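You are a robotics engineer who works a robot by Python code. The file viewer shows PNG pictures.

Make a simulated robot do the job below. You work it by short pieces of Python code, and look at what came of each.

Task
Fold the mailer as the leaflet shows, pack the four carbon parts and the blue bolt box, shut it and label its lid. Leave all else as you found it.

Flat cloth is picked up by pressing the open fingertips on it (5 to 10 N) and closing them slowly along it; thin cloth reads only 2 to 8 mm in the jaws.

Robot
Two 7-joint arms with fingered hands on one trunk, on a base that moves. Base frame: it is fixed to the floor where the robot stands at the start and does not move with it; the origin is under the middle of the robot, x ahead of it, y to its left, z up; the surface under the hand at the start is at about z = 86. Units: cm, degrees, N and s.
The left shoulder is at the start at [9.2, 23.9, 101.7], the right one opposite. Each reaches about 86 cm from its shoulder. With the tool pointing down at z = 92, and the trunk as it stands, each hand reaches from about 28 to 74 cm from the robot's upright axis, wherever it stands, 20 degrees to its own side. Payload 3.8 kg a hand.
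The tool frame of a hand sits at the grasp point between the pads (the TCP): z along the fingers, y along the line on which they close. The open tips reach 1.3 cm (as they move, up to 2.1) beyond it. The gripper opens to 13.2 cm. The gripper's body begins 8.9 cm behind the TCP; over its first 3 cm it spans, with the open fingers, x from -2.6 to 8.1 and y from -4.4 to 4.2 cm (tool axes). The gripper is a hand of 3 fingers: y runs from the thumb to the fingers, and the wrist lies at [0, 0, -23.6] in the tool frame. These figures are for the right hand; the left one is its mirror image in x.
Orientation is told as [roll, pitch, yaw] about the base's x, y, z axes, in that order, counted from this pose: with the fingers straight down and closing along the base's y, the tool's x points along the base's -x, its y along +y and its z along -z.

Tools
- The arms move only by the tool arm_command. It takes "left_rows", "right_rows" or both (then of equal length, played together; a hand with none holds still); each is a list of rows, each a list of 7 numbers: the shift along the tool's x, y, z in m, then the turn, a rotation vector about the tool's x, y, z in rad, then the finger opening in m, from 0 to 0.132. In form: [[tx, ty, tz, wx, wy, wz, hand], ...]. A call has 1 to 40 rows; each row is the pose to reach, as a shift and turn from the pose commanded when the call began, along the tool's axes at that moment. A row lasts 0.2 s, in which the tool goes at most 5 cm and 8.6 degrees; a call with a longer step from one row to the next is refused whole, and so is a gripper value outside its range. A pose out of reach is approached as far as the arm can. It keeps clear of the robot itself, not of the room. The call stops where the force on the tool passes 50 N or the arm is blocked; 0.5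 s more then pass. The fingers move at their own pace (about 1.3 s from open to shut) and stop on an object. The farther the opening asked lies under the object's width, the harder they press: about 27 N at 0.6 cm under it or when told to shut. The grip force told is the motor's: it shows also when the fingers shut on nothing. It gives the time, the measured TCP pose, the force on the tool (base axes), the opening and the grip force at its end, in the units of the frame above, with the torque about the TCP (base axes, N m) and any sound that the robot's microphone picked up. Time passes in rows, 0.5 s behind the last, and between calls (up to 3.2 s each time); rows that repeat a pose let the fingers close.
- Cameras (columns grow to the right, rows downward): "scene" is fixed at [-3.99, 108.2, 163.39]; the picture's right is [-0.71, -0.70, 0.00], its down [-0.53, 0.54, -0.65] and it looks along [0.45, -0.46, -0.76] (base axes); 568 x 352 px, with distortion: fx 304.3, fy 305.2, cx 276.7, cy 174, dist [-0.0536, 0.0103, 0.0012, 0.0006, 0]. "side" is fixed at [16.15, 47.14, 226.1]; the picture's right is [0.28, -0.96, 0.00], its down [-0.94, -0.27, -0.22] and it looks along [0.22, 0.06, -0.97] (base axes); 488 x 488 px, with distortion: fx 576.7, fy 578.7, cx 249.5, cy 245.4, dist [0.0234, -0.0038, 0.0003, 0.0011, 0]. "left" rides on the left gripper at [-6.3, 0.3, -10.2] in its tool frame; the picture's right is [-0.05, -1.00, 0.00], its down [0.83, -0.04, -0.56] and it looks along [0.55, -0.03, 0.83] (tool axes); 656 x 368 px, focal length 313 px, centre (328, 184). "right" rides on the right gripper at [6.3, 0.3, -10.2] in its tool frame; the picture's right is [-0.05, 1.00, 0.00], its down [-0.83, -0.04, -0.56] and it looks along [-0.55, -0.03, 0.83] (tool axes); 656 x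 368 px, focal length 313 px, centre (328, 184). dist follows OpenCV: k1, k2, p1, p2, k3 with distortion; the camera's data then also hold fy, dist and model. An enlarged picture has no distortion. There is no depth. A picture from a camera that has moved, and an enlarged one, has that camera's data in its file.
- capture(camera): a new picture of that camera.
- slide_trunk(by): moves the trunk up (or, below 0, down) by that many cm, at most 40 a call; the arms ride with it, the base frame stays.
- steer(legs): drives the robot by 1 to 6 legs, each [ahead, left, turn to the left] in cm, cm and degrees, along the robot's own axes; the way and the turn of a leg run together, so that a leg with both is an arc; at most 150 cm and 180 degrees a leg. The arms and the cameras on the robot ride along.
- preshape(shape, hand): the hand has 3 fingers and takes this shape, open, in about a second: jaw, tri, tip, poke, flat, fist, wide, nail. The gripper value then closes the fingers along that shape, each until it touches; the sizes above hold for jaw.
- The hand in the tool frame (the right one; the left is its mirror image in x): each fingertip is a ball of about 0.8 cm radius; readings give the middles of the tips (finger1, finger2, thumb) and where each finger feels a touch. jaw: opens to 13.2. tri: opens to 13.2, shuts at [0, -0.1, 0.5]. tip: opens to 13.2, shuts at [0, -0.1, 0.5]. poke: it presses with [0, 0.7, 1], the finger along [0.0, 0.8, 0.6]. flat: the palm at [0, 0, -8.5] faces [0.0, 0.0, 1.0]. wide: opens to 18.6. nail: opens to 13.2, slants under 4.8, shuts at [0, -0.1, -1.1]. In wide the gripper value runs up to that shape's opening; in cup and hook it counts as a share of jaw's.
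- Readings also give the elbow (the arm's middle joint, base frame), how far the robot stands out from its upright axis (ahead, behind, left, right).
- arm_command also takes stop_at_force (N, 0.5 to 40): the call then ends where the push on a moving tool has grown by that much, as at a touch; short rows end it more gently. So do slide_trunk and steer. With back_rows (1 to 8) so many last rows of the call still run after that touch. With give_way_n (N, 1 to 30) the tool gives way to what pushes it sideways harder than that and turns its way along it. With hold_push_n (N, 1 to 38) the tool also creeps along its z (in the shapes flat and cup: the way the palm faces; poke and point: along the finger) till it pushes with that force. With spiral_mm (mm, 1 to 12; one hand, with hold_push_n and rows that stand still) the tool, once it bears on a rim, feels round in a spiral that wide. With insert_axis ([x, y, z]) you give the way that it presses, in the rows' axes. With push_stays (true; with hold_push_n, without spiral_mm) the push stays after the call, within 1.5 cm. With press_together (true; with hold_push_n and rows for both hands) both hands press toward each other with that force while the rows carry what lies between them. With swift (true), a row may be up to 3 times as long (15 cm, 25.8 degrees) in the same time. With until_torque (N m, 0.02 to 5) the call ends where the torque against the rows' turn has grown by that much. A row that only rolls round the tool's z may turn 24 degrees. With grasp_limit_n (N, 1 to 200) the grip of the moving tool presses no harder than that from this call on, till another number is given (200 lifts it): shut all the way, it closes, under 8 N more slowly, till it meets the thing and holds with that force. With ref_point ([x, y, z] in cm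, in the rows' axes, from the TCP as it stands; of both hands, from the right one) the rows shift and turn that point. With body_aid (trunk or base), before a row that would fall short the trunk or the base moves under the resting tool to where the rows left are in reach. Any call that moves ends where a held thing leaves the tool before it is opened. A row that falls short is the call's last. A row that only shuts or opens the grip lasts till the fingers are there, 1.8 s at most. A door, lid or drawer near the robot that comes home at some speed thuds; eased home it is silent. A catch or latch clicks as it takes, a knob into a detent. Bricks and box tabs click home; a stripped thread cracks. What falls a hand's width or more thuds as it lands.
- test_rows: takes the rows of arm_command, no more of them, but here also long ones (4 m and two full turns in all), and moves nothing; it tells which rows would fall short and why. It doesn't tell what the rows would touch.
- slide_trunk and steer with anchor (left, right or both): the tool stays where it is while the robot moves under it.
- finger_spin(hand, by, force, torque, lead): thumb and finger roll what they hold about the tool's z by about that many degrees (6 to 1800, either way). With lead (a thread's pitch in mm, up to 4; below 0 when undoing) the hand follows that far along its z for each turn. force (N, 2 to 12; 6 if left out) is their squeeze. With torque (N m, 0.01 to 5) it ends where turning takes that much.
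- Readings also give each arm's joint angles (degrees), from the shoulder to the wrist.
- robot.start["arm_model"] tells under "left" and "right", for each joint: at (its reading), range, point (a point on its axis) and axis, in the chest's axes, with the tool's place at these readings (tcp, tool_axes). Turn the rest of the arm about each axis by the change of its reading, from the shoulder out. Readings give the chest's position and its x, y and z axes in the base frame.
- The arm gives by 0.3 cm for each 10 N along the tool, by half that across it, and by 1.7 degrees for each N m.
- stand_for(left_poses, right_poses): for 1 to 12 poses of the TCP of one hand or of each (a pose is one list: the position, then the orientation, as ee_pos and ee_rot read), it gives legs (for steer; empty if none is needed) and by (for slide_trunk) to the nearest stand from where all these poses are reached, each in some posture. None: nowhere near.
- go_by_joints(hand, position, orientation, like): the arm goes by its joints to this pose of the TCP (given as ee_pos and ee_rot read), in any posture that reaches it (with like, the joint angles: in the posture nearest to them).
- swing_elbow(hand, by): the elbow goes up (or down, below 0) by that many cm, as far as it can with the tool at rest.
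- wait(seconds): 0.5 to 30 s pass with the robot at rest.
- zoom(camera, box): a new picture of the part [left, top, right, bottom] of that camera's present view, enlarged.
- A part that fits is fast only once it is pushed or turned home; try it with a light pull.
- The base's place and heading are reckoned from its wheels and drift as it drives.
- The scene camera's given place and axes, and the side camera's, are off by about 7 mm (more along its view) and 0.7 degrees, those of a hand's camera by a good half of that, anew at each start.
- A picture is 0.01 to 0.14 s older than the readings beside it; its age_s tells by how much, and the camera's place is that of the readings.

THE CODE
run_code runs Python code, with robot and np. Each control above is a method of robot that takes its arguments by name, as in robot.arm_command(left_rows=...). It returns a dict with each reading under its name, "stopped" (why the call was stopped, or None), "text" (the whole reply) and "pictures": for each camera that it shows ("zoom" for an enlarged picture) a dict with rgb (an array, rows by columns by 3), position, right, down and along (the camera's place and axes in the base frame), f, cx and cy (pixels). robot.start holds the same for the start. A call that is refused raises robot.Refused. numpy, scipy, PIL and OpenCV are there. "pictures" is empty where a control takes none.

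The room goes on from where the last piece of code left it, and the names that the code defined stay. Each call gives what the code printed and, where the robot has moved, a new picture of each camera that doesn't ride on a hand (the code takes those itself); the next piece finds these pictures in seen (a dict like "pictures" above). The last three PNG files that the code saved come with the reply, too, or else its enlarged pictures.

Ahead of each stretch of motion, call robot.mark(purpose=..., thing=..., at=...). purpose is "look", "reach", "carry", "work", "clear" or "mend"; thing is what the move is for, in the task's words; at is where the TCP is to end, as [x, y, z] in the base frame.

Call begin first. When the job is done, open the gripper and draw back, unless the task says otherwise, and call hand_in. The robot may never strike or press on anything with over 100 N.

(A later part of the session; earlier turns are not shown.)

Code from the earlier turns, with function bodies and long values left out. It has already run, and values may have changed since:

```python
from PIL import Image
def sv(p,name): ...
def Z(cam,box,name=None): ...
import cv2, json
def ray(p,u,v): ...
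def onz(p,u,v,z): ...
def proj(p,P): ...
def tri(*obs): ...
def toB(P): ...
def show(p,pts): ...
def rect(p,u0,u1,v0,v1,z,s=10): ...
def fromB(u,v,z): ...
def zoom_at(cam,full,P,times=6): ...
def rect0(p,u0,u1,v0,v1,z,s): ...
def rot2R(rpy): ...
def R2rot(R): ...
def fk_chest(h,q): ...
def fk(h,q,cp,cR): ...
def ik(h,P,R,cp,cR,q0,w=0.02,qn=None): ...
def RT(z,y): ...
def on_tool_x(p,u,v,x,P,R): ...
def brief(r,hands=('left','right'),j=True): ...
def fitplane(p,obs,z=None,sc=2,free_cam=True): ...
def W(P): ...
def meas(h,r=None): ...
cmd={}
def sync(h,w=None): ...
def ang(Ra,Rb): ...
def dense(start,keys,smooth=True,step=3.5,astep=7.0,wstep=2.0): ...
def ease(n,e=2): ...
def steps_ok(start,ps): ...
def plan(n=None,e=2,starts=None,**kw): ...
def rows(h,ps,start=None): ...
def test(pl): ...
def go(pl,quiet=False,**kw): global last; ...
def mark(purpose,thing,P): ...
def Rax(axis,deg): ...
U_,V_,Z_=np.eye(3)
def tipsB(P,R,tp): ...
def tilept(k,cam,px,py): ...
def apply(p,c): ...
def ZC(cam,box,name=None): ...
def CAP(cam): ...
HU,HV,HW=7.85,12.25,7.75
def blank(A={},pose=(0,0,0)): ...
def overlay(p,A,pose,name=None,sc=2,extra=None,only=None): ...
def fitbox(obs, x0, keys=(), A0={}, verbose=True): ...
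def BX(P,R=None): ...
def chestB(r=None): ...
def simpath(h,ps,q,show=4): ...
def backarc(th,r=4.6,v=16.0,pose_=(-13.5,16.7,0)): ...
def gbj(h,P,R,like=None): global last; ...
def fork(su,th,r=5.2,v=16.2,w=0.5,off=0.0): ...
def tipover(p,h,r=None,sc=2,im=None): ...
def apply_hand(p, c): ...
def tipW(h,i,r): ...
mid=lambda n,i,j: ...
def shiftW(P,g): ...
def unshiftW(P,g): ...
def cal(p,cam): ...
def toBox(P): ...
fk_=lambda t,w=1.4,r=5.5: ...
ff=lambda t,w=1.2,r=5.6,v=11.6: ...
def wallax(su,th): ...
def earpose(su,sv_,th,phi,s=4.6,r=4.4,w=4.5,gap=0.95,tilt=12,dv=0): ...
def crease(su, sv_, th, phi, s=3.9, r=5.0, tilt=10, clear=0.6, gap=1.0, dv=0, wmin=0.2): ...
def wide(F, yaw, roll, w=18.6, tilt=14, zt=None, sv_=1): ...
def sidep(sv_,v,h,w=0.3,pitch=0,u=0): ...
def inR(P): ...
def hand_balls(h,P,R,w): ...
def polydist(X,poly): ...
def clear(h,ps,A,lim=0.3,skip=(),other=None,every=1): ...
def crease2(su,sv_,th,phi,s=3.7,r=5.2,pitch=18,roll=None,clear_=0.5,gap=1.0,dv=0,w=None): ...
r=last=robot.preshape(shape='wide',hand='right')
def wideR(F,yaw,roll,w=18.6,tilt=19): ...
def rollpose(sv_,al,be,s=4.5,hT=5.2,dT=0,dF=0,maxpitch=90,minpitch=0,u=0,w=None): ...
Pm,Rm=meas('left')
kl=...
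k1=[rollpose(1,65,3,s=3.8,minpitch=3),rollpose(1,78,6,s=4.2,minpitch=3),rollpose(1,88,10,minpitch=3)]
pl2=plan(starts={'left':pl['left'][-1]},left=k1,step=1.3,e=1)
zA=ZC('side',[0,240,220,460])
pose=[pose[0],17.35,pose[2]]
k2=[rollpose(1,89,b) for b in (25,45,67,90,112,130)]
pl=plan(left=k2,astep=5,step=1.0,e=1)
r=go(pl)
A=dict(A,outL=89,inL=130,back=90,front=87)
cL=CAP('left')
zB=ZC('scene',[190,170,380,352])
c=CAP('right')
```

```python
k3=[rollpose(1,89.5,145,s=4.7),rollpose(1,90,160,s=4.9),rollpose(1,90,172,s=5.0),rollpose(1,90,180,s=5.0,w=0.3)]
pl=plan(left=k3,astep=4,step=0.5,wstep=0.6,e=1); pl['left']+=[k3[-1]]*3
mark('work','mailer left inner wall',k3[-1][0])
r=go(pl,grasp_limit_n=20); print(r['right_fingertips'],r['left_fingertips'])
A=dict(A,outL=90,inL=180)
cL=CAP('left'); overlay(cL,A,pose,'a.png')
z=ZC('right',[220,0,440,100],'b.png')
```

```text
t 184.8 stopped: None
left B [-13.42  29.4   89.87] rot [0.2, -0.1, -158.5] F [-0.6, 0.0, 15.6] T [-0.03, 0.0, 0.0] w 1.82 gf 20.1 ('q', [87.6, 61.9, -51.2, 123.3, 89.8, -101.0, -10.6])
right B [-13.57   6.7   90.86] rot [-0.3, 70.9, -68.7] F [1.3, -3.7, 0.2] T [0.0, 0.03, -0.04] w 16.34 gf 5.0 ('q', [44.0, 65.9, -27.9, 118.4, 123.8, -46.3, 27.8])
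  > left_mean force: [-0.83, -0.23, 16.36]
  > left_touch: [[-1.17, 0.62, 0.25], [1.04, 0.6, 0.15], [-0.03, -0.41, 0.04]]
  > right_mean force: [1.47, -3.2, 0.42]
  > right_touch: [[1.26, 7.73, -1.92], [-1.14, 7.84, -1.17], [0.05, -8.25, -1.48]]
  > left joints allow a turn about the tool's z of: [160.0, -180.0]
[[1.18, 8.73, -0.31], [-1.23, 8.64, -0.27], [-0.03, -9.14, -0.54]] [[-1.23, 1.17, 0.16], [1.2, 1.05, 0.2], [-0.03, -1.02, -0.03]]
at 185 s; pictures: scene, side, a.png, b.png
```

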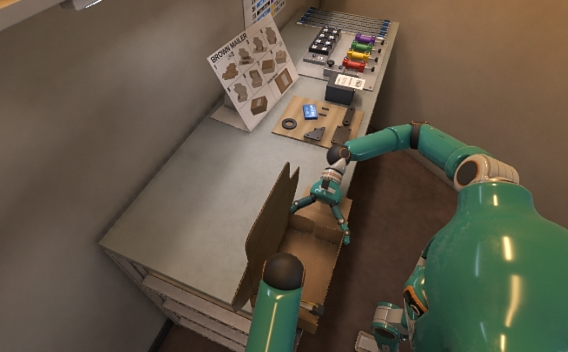

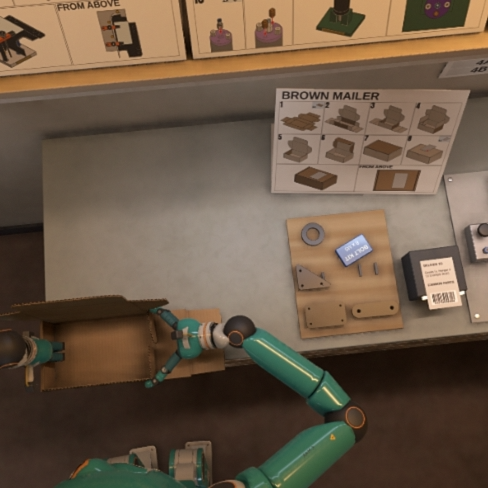

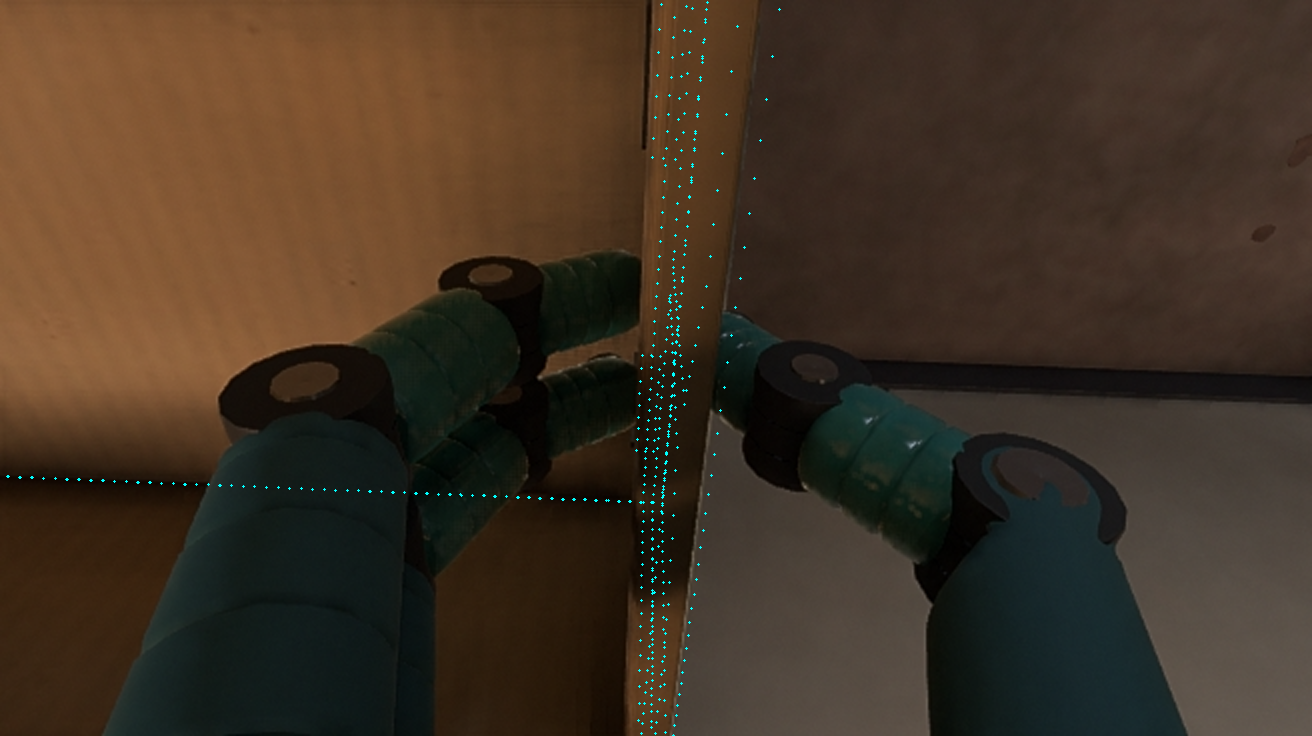

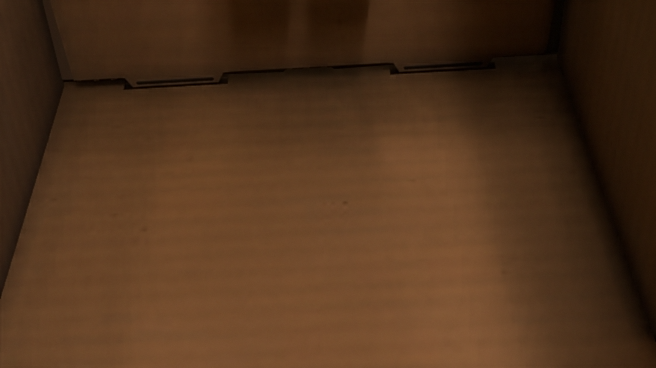

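```python
print(last['text'])
z=ZC('right',[235,0,335,56],'a.png'); z2_=ZC('right',[325,0,425,56],'b.png')
for n in ('a.png','b.png'):
    im=np.array(Image.open(n)).astype(float); im=np.clip((im/im.max())**0.7*255,0,255).astype('uint8'); Image.fromarray(cv2.resize(im,None,fx=2,fy=2,interpolation=cv2.INTER_CUBIC)).save(n)
z3_=ZC('left',[270,0,400,100],'c.png')
```

```text
t: 184.8
left_ee_pos: [9.63, 93.66, 89.87]
left_ee_rot: [0.2, -0.1, -158.5]
left_force: [-0.6, 0.0, 15.6]
left_mean force: [-0.83, -0.23, 16.36]
left_torque: [-0.03, 0.0, 0.0]
left_gripper_width: 1.82
left_gripper_force: 20.1
left_shape: jaw
left_fingertips: [[-1.23, 1.17, 0.16], [1.2, 1.05, 0.2], [-0.03, -1.02, -0.03]]
left_touch: [[-1.17, 0.62, 0.25], [1.04, 0.6, 0.15], [-0.03, -0.41, 0.04]]
left_joint angles: [87.6, 61.9, -51.2, 123.3, 89.8, -101.0, -10.6]
left_elbow: [-8.72, 116.79, 107.75]
right_ee_pos: [18.08, 72.59, 90.86]
right_ee_rot: [-0.3, 70.9, -68.7]
right_force: [1.3, -3.7, 0.2]
right_mean force: [1.47, -3.2, 0.42]
right_torque: [0.0, 0.03, -0.04]
right_gripper_width: 16.34
right_gripper_force: 5.0
right_shape: wide
right_fingertips: [[1.18, 8.73, -0.31], [-1.23, 8.64, -0.27], [-0.03, -9.14, -0.54]]
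right_touch: [[1.26, 7.73, -1.92], [-1.14, 7.84, -1.17], [0.05, -8.25, -1.48]]
right_joint angles: [44.0, 65.9, -27.9, 118.4, 123.8, -46.3, 27.8]
right_elbow: [14.33, 24.38, 97.01]
left joints allow a turn about the tool's z of: [160.0, -180.0]
trunk travel left (down, up): [-40.6, 7.5]
robot x, y, heading: [-22.44, 63.92, 21.7]
stands out: [50.7, 28.0, 50.4, 58.3]
chest position: [-20.06, 65.22, 110.92]
chest axes: [[0.8564, 0.3406, -0.3881], [-0.3693, 0.9293, 0.0006], [0.3609, 0.1428, 0.9216]]
at 185 s; pictures: a.png, b.png, c.png
```

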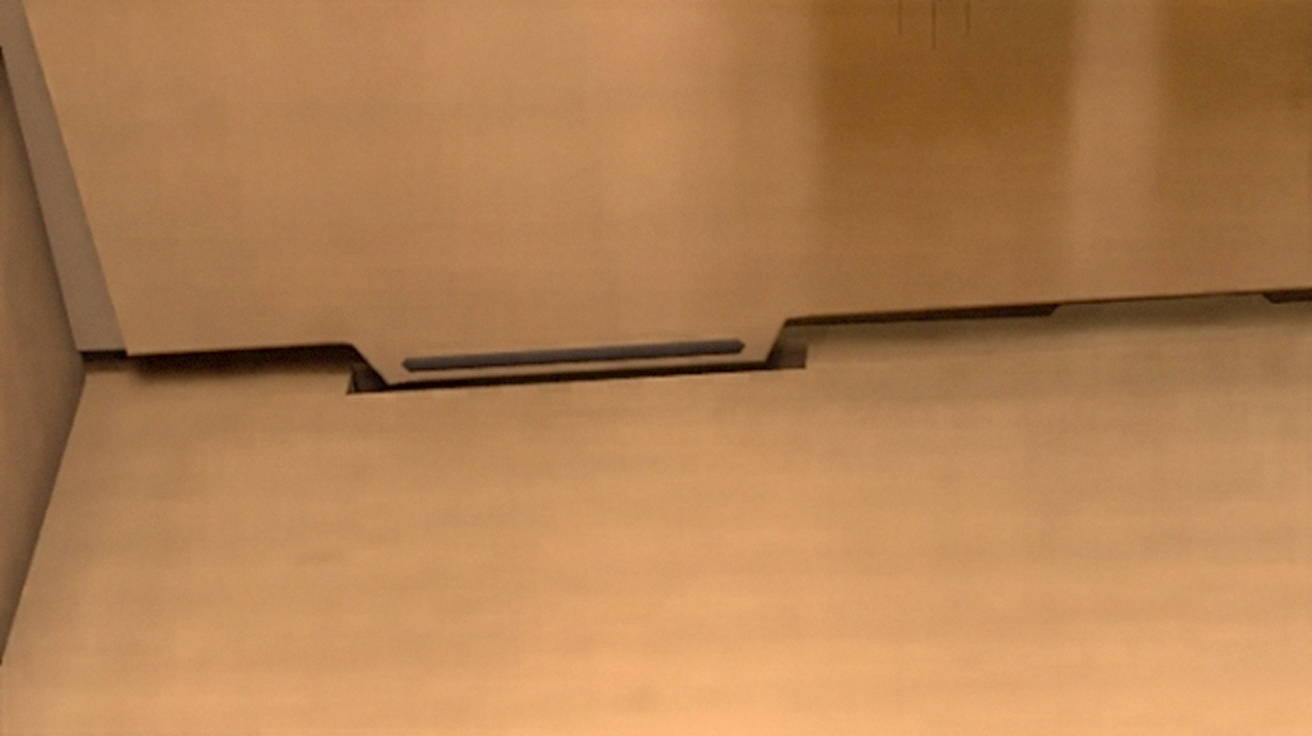

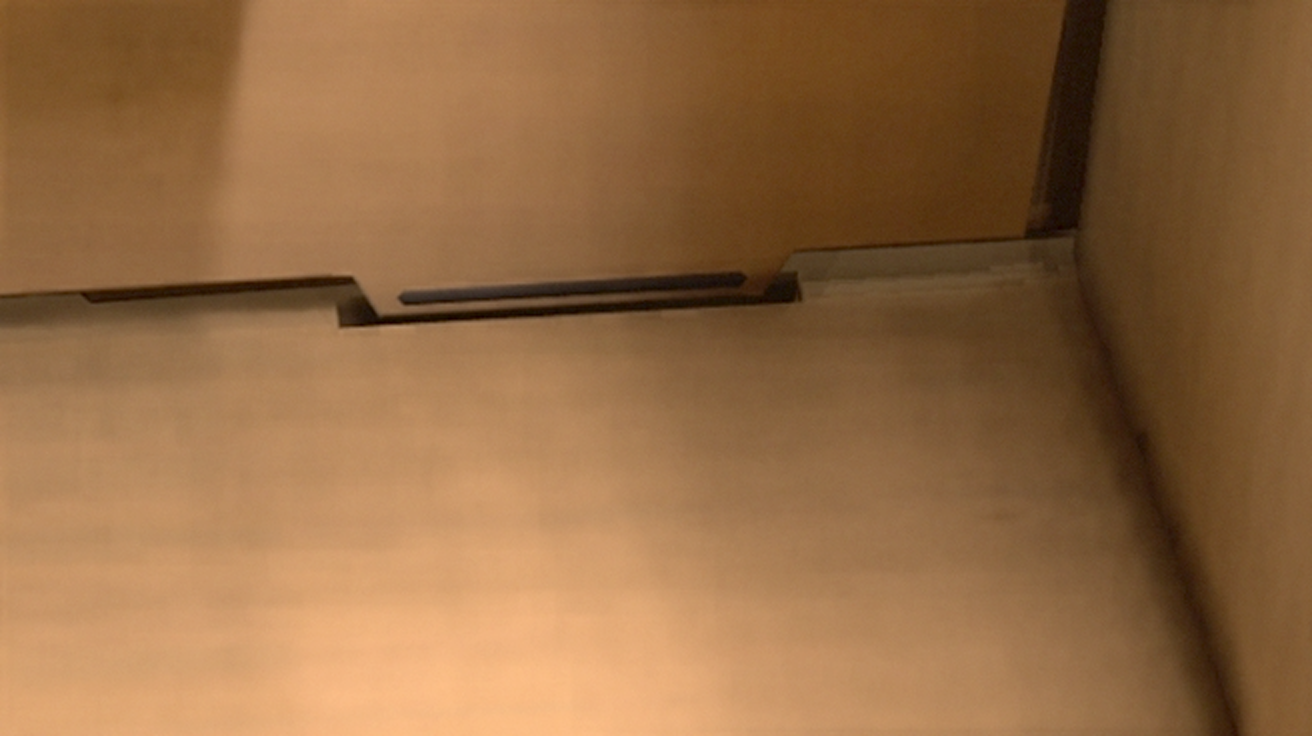

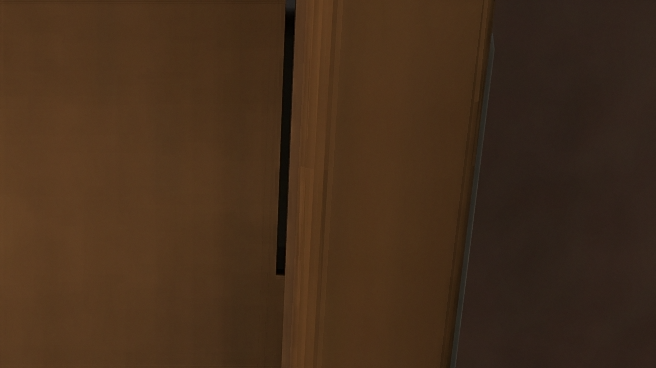

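```python
P,R,w=cmd['left']
Rx=Rax(Z_,pose[2])@Rax(U_,7)@Rax(Z_,-pose[2])
print((Rx@R)[:,1])
ks=[[P-[0,0,0.55*t],Rax(Z_,pose[2])@Rax(U_,7*t)@Rax(Z_,-pose[2])@R,0.0] for t in (0.0,0.25,0.5,0.75,1,1,1)]
r=go({'left':ks},grasp_limit_n=28); print(r['left_fingertips'])
z=ZC('right',[230,0,430,80],'a.png')
im=z['rgb'].astype(float); im=np.clip((im/im.max())**0.7*255,0,255).astype('uint8'); Image.fromarray(cv2.resize(im[:200],None,fx=2,fy=2,interpolation=cv2.INTER_CUBIC)).save('a.png')
```

```text
[-0.01 -0.99 -0.12]
  resync left off by [-0.09 -0.03  0.97] 0.5
t 186.7 stopped: None
left B [-13.52  29.31  89.84] rot [-6.6, 0.2, -158.5] F [-2.0, -1.7, 25.3] T [-0.14, -0.04, 0.07] w 1.78 gf 26.8 ('q', [96.2, 60.2, -61.0, 122.0, 90.5, -102.0, -7.3])
right B [-13.75   6.73  90.93] rot [-0.3, 70.9, -68.5] F [0.6, -2.1, -0.1] T [-0.01, 0.01, -0.01] w 16.35 gf 1.3 ('q', [44.2, 66.0, -27.9, 118.6, 123.8, -46.3, 28.0])
  > left_mean force: [-1.35, -0.01, 26.24]
  > left_touch: [[-1.14, 0.44, 0.38], [1.12, 0.46, 0.21], [0.01, -0.44, 0.01]]
  > right_mean force: [1.87, -2.76, 0.33]
  > right_touch: [[1.32, 7.76, -2.09], [-1.04, 7.79, -1.14], [0.06, -8.07, -1.67]]
  > left joints allow a turn about the tool's z of: [160.0, -180.0]
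[[-1.25, 1.0, 0.22], [1.24, 0.99, 0.19], [-0.03, -1.02, -0.03]]
at 187 s; pictures: scene, side, a.png
```

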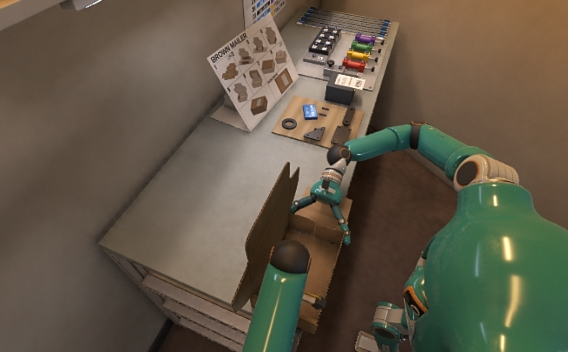

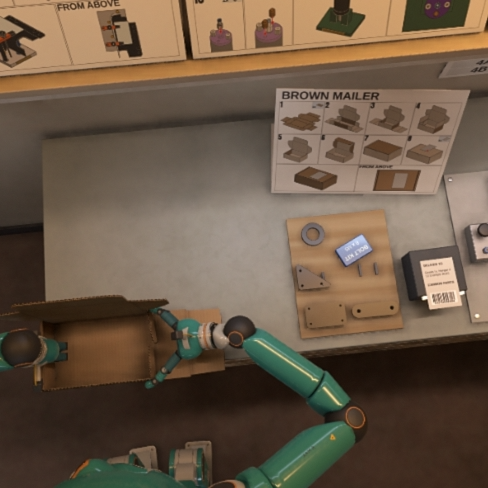

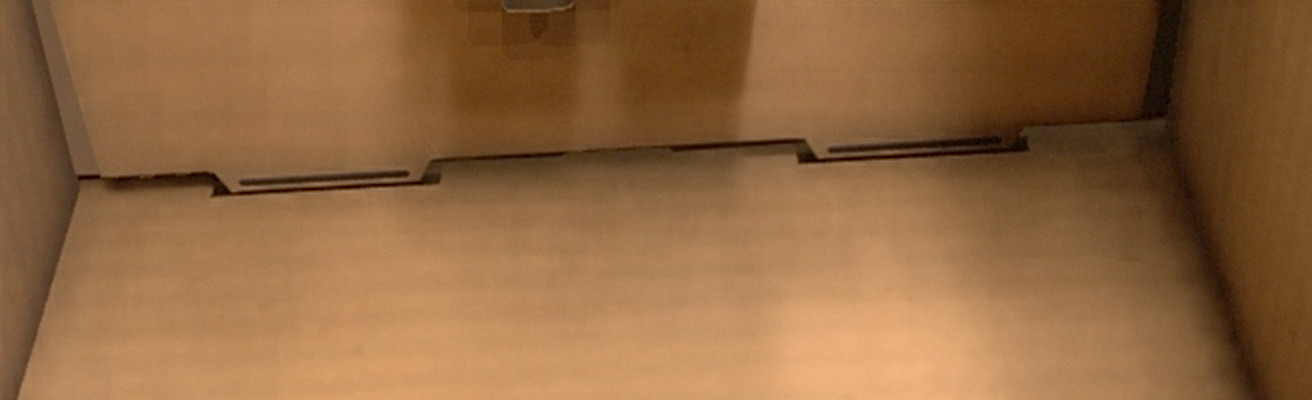

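```python
cmd['left']=list(ks[-1]); P,R,w=cmd['left']
ks=[[P-[0,0,0.15*t],Rax(Z_,pose[2])@Rax(U_,13*t)@Rax(Z_,-pose[2])@R,0.0] for t in (0.2,0.4,0.6,0.8,1,1,1)]
r=go({'left':ks}); print(r['left_fingertips']); cmd['left']=list(ks[-1])
def tabs(cam='right',box=(230,0,430,80),name='a.png'):
    z=ZC(cam,list(box)); im=z['rgb'].astype(float); im=np.clip((im/im.max())**0.7*255,0,255).astype('uint8'); Image.fromarray(cv2.resize(im[:200],None,fx=2,fy=2,interpolation=cv2.INTER_CUBIC)).save(name)
tabs()
```

```text
resync left off by [ 0.04 -0.38  1.11] 0.8
t 188.5 stopped: None
left B [-13.39  28.96  89.83] rot [-19.3, 0.4, -158.3] F [-1.3, -4.2, 26.8] T [-0.23, -0.06, -0.01] w 1.82 gf 27.3 ('q', [107.9, 53.5, -75.8, 118.1, 92.1, -105.3, -1.9])
right B [-13.73   6.72  90.97] rot [-0.2, 71.0, -68.5] F [1.7, -1.2, -0.1] T [0.02, 0.0, -0.01] w 16.39 gf 5.3 ('q', [44.2, 66.0, -27.8, 118.6, 123.7, -46.2, 28.0])
  > left_mean force: [-0.45, -4.22, 26.55]
  > left_touch: [[-1.22, 0.48, 0.58], [1.08, 0.42, 0.67], [-0.04, -0.71, -0.05]]
  > right_mean force: [0.85, -1.42, -0.39]
  > right_touch: [[1.29, 7.69, -1.95], [-1.09, 7.79, -1.18], [-0.02, -8.25, -1.54]]
  > left joints allow a turn about the tool's z of: [170.0, -170.0]
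[[-1.2, 0.89, 0.09], [1.15, 0.85, 0.18], [-0.02, -1.35, 0.19]]
at 189 s; pictures: scene, side, a.png
```

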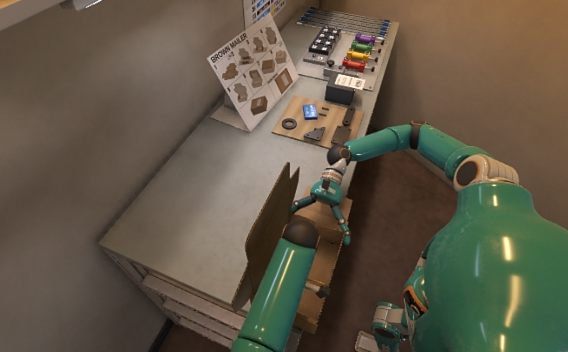

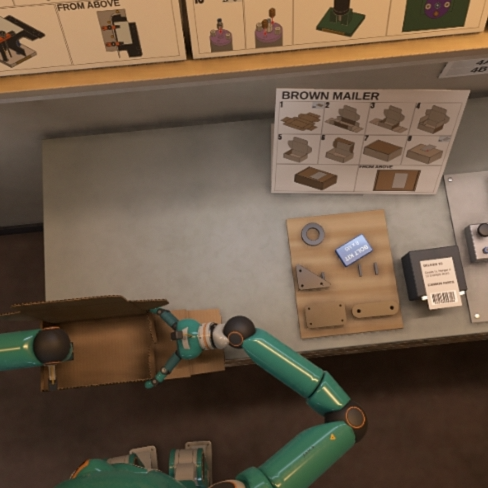

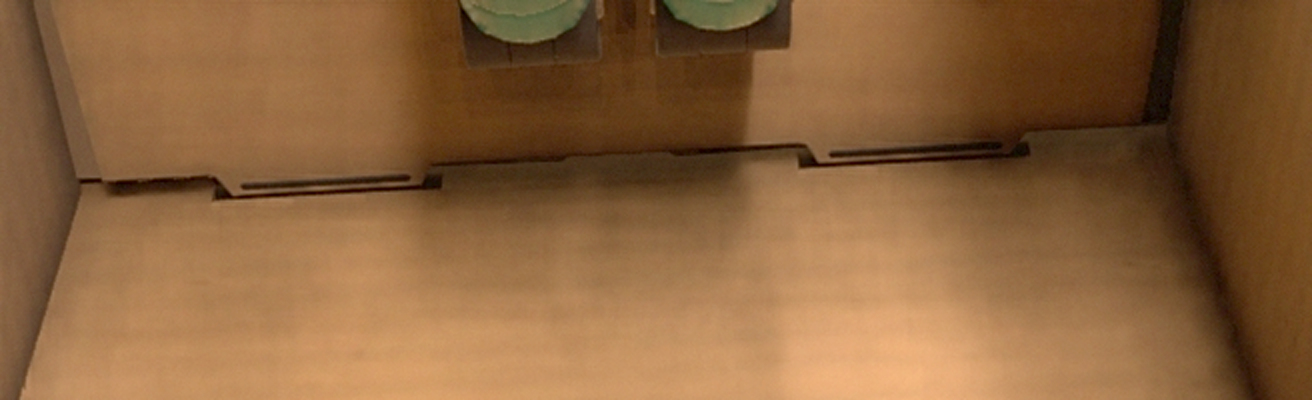

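```python
import inspect
p=CAP('right'); sv(p,'r.png') if False else Image.fromarray(p['rgb']).resize((1312,736)).save('r.png')
s=CAP('scene'); Image.fromarray(s['rgb']).resize((1136,704)).save('s.png')
d=CAP('side'); Image.fromarray(d['rgb']).resize((976,976)).save('d.png')
print(last['text'])
```

```text
t: 188.5
left_ee_pos: [9.82, 93.26, 89.83]
left_ee_rot: [-19.3, 0.4, -158.3]
left_force: [-1.3, -4.2, 26.8]
left_mean force: [-0.45, -4.22, 26.55]
left_torque: [-0.23, -0.06, -0.01]
left_gripper_width: 1.82
left_gripper_force: 27.3
left_shape: jaw
left_fingertips: [[-1.2, 0.89, 0.09], [1.15, 0.85, 0.18], [-0.02, -1.35, 0.19]]
left_touch: [[-1.22, 0.48, 0.58], [1.08, 0.42, 0.67], [-0.04, -0.71, -0.05]]
left_joint angles: [107.9, 53.5, -75.8, 118.1, 92.1, -105.3, -1.9]
left_elbow: [-1.84, 112.12, 113.85]
right_ee_pos: [17.93, 72.55, 90.97]
right_ee_rot: [-0.2, 71.0, -68.5]
right_force: [1.7, -1.2, -0.1]
right_mean force: [0.85, -1.42, -0.39]
right_torque: [0.02, 0.0, -0.01]
right_gripper_width: 16.39
right_gripper_force: 5.3
right_shape: wide
right_fingertips: [[1.18, 8.69, -0.37], [-1.25, 8.61, -0.33], [-0.05, -9.05, -0.59]]
right_touch: [[1.29, 7.69, -1.95], [-1.09, 7.79, -1.18], [-0.02, -8.25, -1.54]]
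right_joint angles: [44.2, 66.0, -27.8, 118.6, 123.7, -46.2, 28.0]
right_elbow: [14.17, 24.69, 97.03]
left joints allow a turn about the tool's z of: [170.0, -170.0]
trunk travel left (down, up): [-40.6, 7.5]
robot x, y, heading: [-22.44, 63.92, 21.7]
stands out: [50.7, 28.0, 42.8, 58.4]
chest position: [-20.19, 65.22, 110.72]
chest axes: [[0.8555, 0.3404, -0.3903], [-0.3693, 0.9293, 0.001], [0.3631, 0.1433, 0.9207]]
at 189 s; pictures: r.png, s.png, d.png
```

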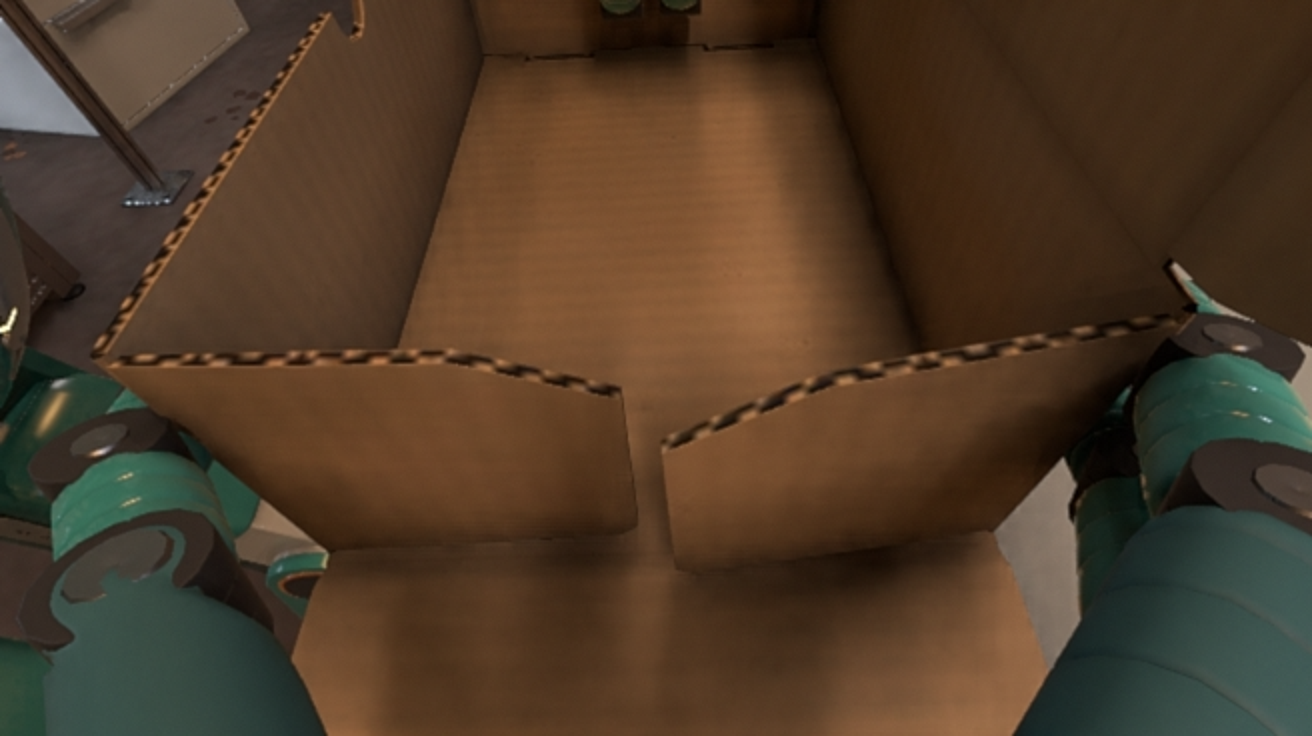

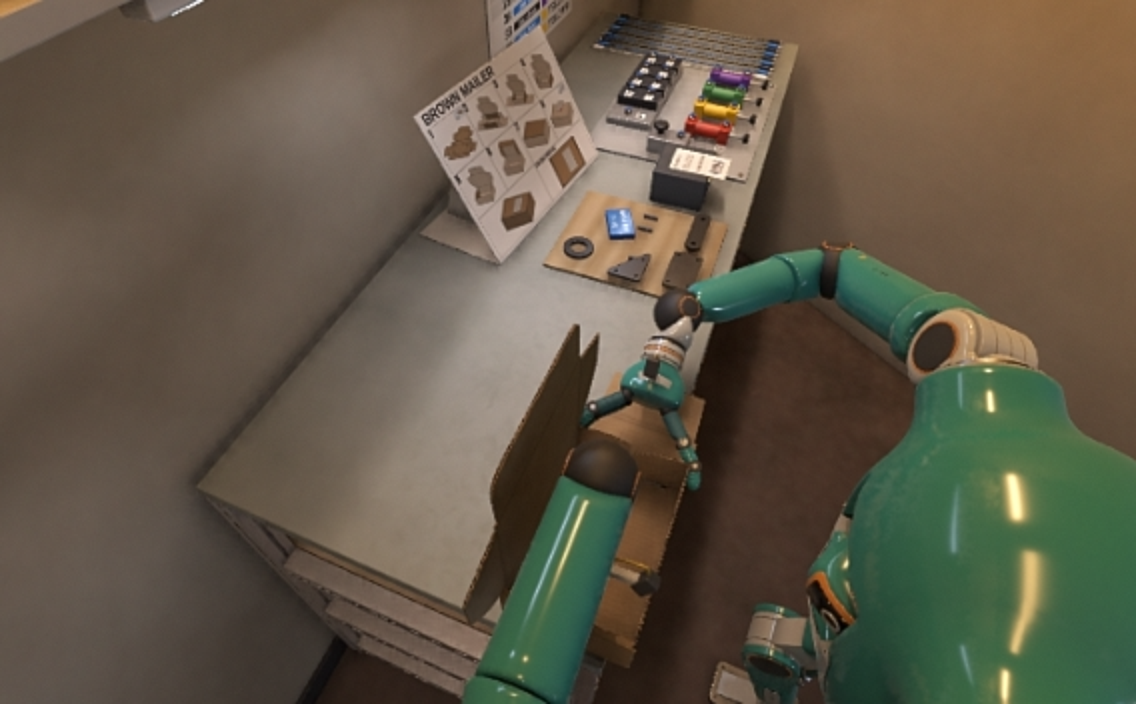

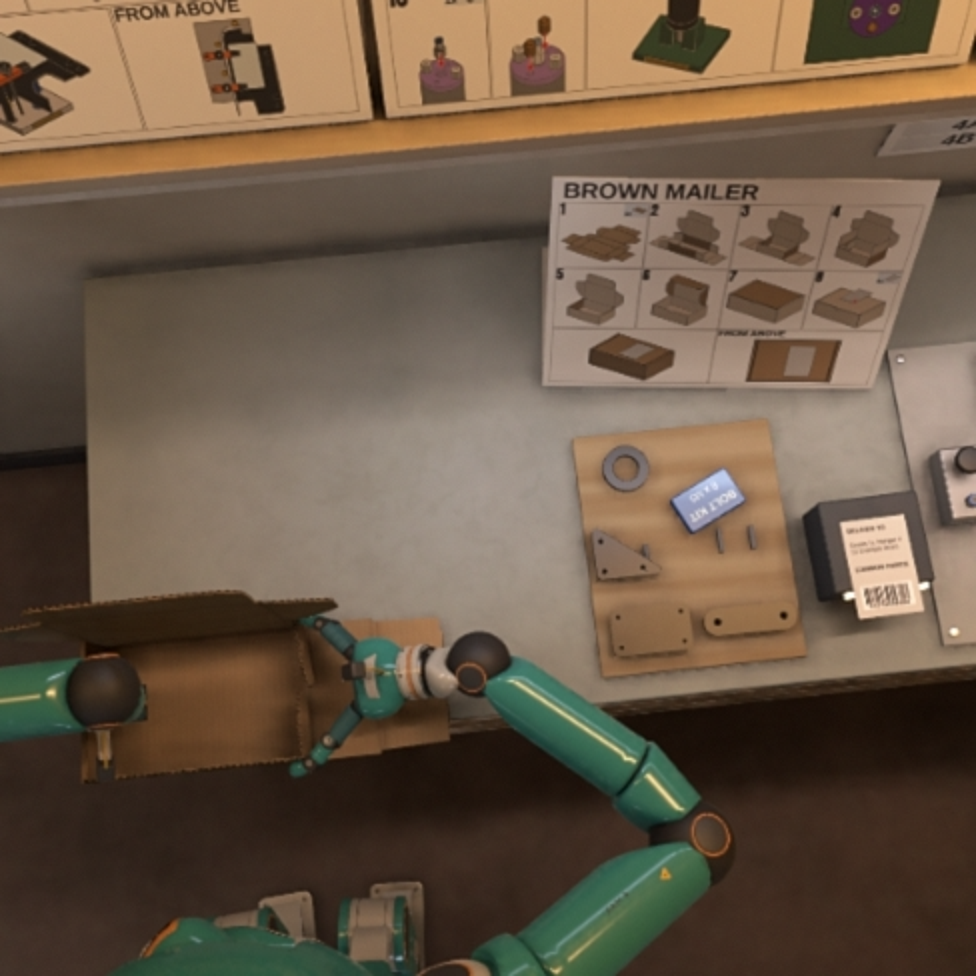

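```python
tabs(box=(250,10,316,47),name='a.png'); tabs(box=(340,5,406,42),name='b.png'); 
z=ZC('right',[230,0,430,112]); Image.fromarray(z['rgb']).resize((1312,736)).save('c.png'); print(z['rgb'].shape)
```

```text
(368, 656, 3)
at 189 s; pictures: a.png, b.png, c.png
```

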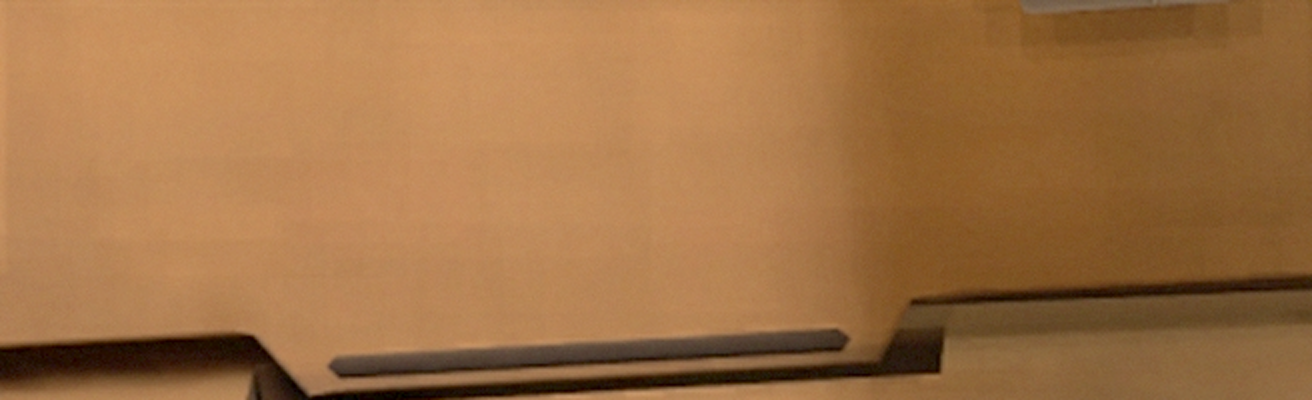

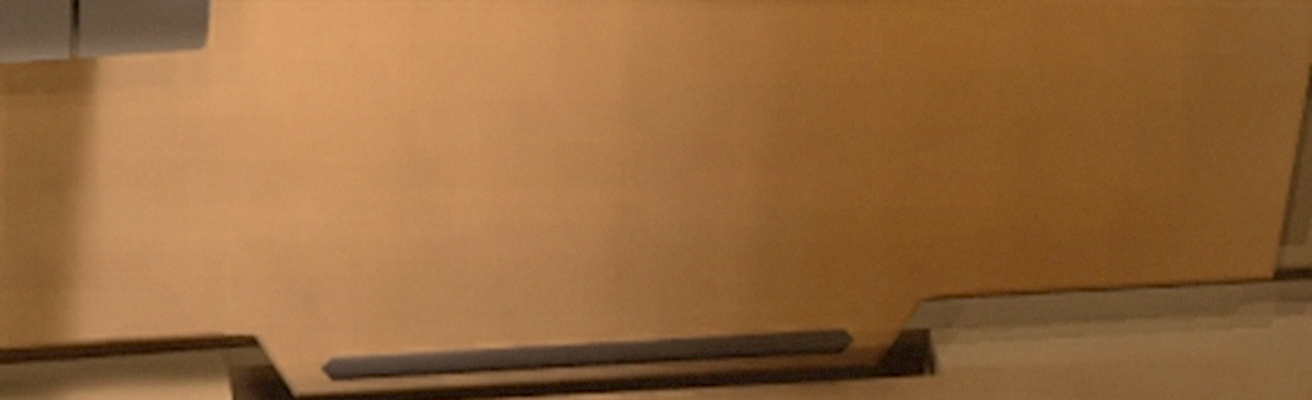

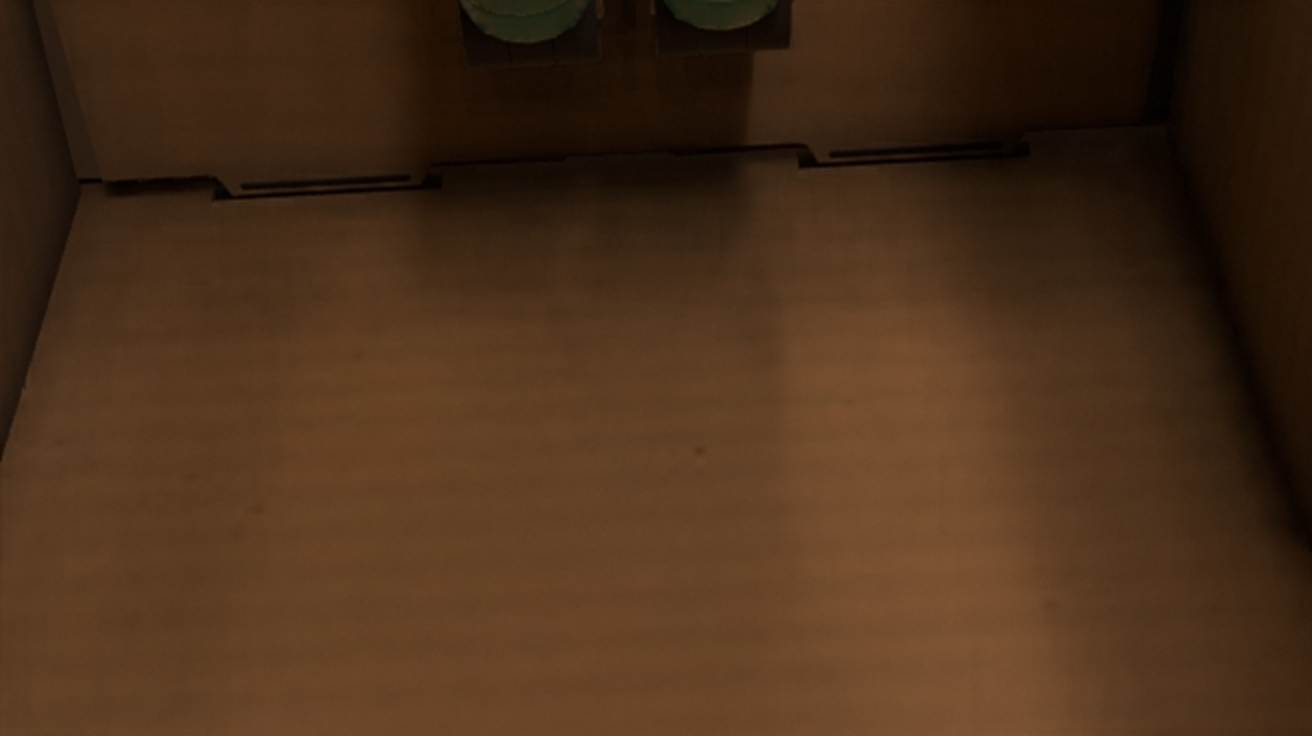

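```python
P,R,w=cmd['left']
P1=P+np.array([0,-0.3,0])
mark('work','mailer left inner wall tabs',P1)
pl={'left':[[P+(P1-P)*t,R,0.0] for t in (0.3,0.6,1,1,1,1)]}
r=go(pl,grasp_limit_n=6)
print(r['left_fingertips'],r['left_touch'])
tabs(box=(250,10,316,47),name='a.png'); tabs(box=(340,5,406,42),name='b.png')
```

```text
t 190.2 stopped: None
left B [-13.55  29.06  88.95] rot [-19.9, 0.1, -158.3] F [0.0, 0.6, 4.3] T [-0.04, 0.01, -0.02] w 1.38 gf 6.7 ('q', [110.4, 53.5, -80.1, 118.0, 92.6, -102.4, -1.5])
right B [-13.56   6.81  90.93] rot [-0.2, 70.9, -68.5] F [1.2, -1.4, 0.0] T [0.03, -0.01, -0.02] w 16.19 gf 2.9 ('q', [44.4, 66.2, -27.7, 118.9, 123.7, -46.1, 28.3])
  > left_mean force: [0.27, -0.4, 5.19]
  > left_touch: [[-1.17, 0.4, 0.54], [1.21, 0.38, 0.47], [-0.05, -0.7, 0.13]]
  > right_mean force: [0.59, -1.78, -0.24]
  > right_touch: [[1.22, 7.7, -1.95], [-1.13, 7.72, -1.05], [0.07, -8.16, -1.54]]
  > left joints allow a turn about the tool's z of: [170.0, -170.0]
[[-1.15, 1.06, 0.31], [1.16, 1.05, 0.31], [-0.12, -1.39, 0.26]] [[-1.17, 0.4, 0.54], [1.21, 0.38, 0.47], [-0.05, -0.7, 0.13]]
at 190 s; pictures: scene, side, a.png, b.png
```

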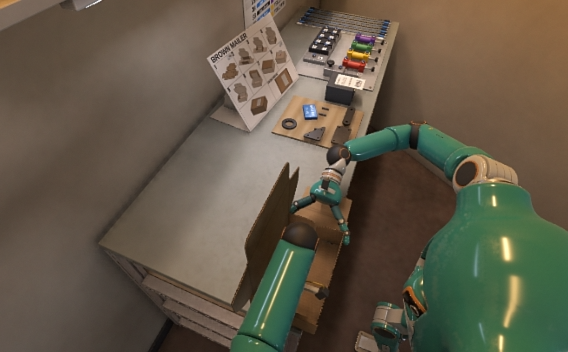

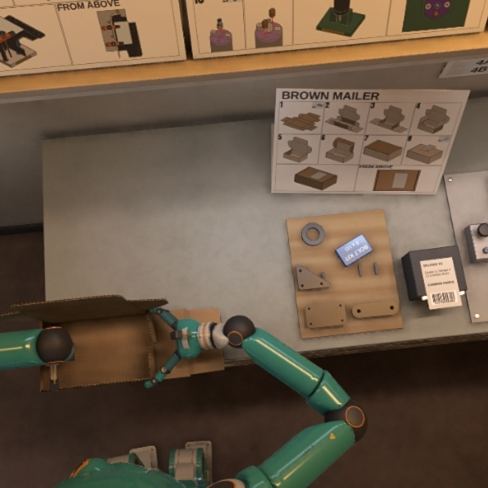

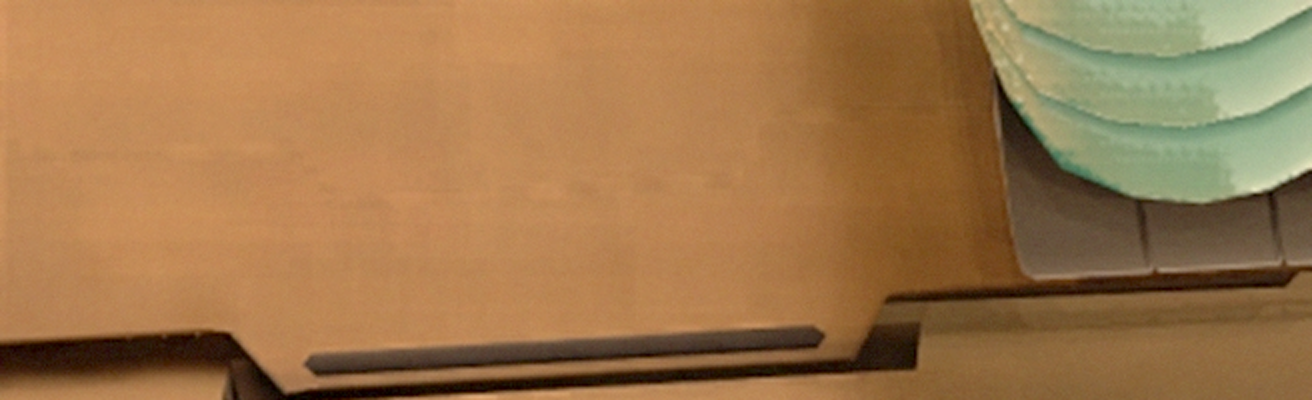

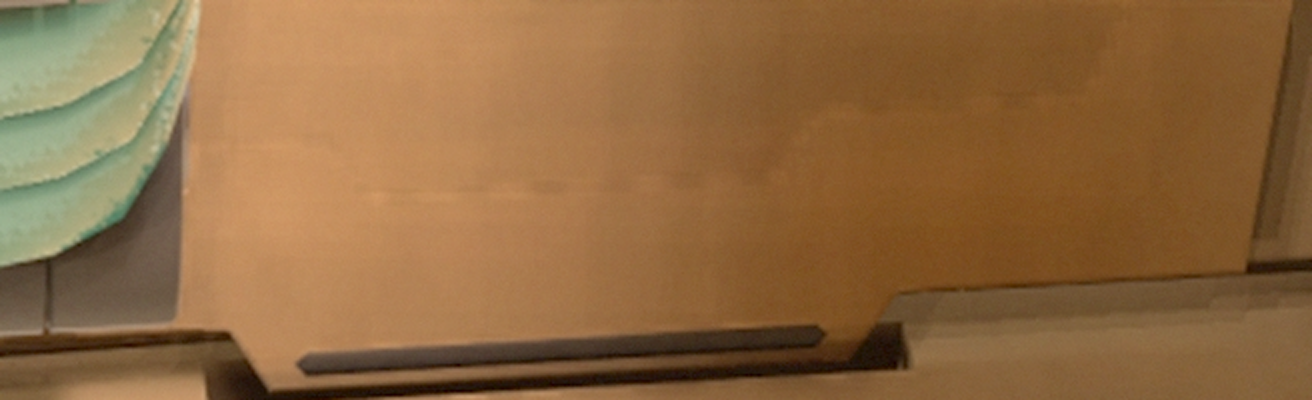

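```python
sync('left',0.0)
PL,RL,_=cmd['left']
ftip=np.array([0,1.05,0.31])
Fc=PL+RL@ftip; print('finger centre box',toBox(Fc),'thumb',toBox(PL+RL@np.array([0,-1.39,.26])))
def leftlean(p):
    R=sidep(1,12,3,0,p)[1]; t=(110-p)/40
    mid=toBox(PL+RL@np.array([0,-0.17,0.29]))
    sep=2.3/np.cos(np.radians(p-90))
    hf=toBox(Fc)[2]+0.5*t
    hm=hf-sep/2*np.sin(np.radians(90-p))
    M=BX((mid[0],mid[1],hm))
    return [M-R@np.array([0,-0.17,0.29]),R,0.0]
for p in (110,90,70): print(p,toBox(leftlean(p)[0]))
def thumbpress(sv_,u,v,h,p=25,psi=15,w=0.0):
    # hand points outward (toward side sv_), thumb lowest; thumb tip centre at (u,sv_*v,h)
    pr=np.radians(p); d=np.array([np.sin(np.radians(psi)),sv_*np.cos(np.radians(psi)),0])
    R=RT(d*np.cos(pr)-Z_*np.sin(pr), d*np.sin(pr)+Z_*np.cos(pr))
    P,R=BX((u,sv_*v,h),R)
    return [P-R@np.array([0,-0.9,0.4]),R,w]
def gap(h,k,ok):
    B=hand_balls(h,*k); O=hand_balls('left' if h=='right' else 'right',*ok)
    D=np.linalg.norm(np.array([b[1] for b in B])[:,None]-np.array([b[1] for b in O])[None],axis=2)-np.array([b[2] for b in B])[:,None]-np.array([b[2] for b in O])[None]
    a,b=np.unravel_index(D.argmin(),D.shape); return round(D[a,b],2),B[a][0],O[b][0]
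A['front']=89
for pl_ in (78,72,68):
  for u in (-5.3,-5.8):
    for psi in (10,20):
        k=thumbpress(1,u,12.1,8.9,25,psi); print(pl_,u,psi,gap('right',k,leftlean(pl_)),gap('right',thumbpress(1,u,12.1,9.9,25,psi),leftlean(pl_)),end=' '); clear('right',[k],A,0.5); print()
clear('left',[leftlean(p) for p in (100,90,80,70)],A,0.3)
```

```text
finger centre box [-0.11 10.82  2.05] thumb [-0.12 13.1   2.93]
110 [-0.11 11.71  2.68]
90 [-0.11 11.79  2.59]
70 [-0.11 11.9   2.46]
78 -5.3 10 (np.float64(-0.26), 'f1dip', 'cam') (np.float64(-0.65), 'f1tip+', 'cam') right 0 [-5.3 12.1  9.9] ['outL/thtip 0.1', 'inL/thtip+ 0.1']

78 -5.3 20 (np.float64(-0.47), 'f1dip', 'cam') (np.float64(-0.76), 'f1dip', 'cam') right 0 [-5.3 12.1  9.9] ['front/thpip -0.4', 'outL/thtip 0.1', 'inL/thtip+ 0.1']

78 -5.8 10 (np.float64(-0.34), 'f1dip', 'cam') (np.float64(-0.77), 'f1tip+', 'cam') right 0 [-5.8 12.1  9.9] ['front/thpip 0.0', 'frontL/thtip 0.5', 'outL/thtip 0.1', 'inL/thtip+ 0.1']

78 -5.8 20 (np.float64(-0.54), 'f1dip', 'cam') (np.float64(-0.91), 'f1tip+', 'cam') right 0 [-5.8 12.1  9.9] ['front/thpip -0.7', 'frontL/thtip 0.5', 'outL/thtip 0.1', 'inL/thtip+ 0.1']

72 -5.3 10 (np.float64(0.66), 'f1tip+', 'cam') (np.float64(0.21), 'f1tip+', 'cam') right 0 [-5.3 12.1  9.9] ['outL/thtip 0.1', 'inL/thtip+ 0.1']

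72 -5.3 20 (np.float64(0.5), 'f1dip', 'cam') (np.float64(0.05), 'f1tip+', 'cam') right 0 [-5.3 12.1  9.9] ['front/thpip -0.4', 'outL/thtip 0.1', 'inL/thtip+ 0.1']

72 -5.8 10 (np.float64(0.58), 'f1tip+', 'cam') (np.float64(0.13), 'f1tip+', 'cam') right 0 [-5.8 12.1  9.9] ['front/thpip 0.0', 'frontL/thtip 0.5', 'outL/thtip 0.1', 'inL/thtip+ 0.1']

72 -5.8 20 (np.float64(0.43), 'f1tip+', 'cam') (np.float64(-0.05), 'f1tip+', 'cam') right 0 [-5.8 12.1  9.9] ['front/thpip -0.7', 'frontL/thtip 0.5', 'outL/thtip 0.1', 'inL/thtip+ 0.1']

68 -5.3 10 (np.float64(0.83), 'f2tip+', 'f1pip+') (np.float64(0.81), 'f1tip', 'cam') right 0 [-5.3 12.1  9.9] ['outL/thtip 0.1', 'inL/thtip+ 0.1']

68 -5.3 20 (np.float64(0.86), 'f2tip', 'f1pip+') (np.float64(0.7), 'f1tip+', 'cam') right 0 [-5.3 12.1  9.9] ['front/thpip -0.4', 'outL/thtip 0.1', 'inL/thtip+ 0.1']

68 -5.8 10 (np.float64(1.11), 'f1tip+', 'cam') (np.float64(0.71), 'f1tip', 'cam') right 0 [-5.8 12.1  9.9] ['front/thpip 0.0', 'frontL/thtip 0.5', 'outL/thtip 0.1', 'inL/thtip+ 0.1']

68 -5.8 20 (np.float64(0.94), 'f1tip+', 'cam') (np.float64(0.6), 'f1tip', 'cam') right 0 [-5.8 12.1  9.9] ['front/thpip -0.7', 'frontL/thtip 0.5', 'outL/thtip 0.1', 'inL/thtip+ 0.1']

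left 0 [-0.1 11.7  2.6] ['backL/thtip -0.1', 'frontL/thtip -0.2', 'outL/thtip -0.6', 'inL/f1tip -0.3']
left 1 [-0.1 11.8  2.6] ['backL/thtip -0.2', 'frontL/thtip -0.3', 'outL/thtip -0.7', 'inL/f1tip -0.3']
left 2 [-0.1 11.8  2.5] ['backL/thtip -0.2', 'frontL/thtip -0.3', 'outL/thtip -0.7', 'inL/f1tip -0.3']
left 3 [-0.1 11.9  2.5] ['backL/thtip -0.2', 'frontL/thtip -0.4', 'outL/thtip -0.8', 'inL/f2tip -0.3']
at 190 s; pictures: none, as the robot has not moved
```

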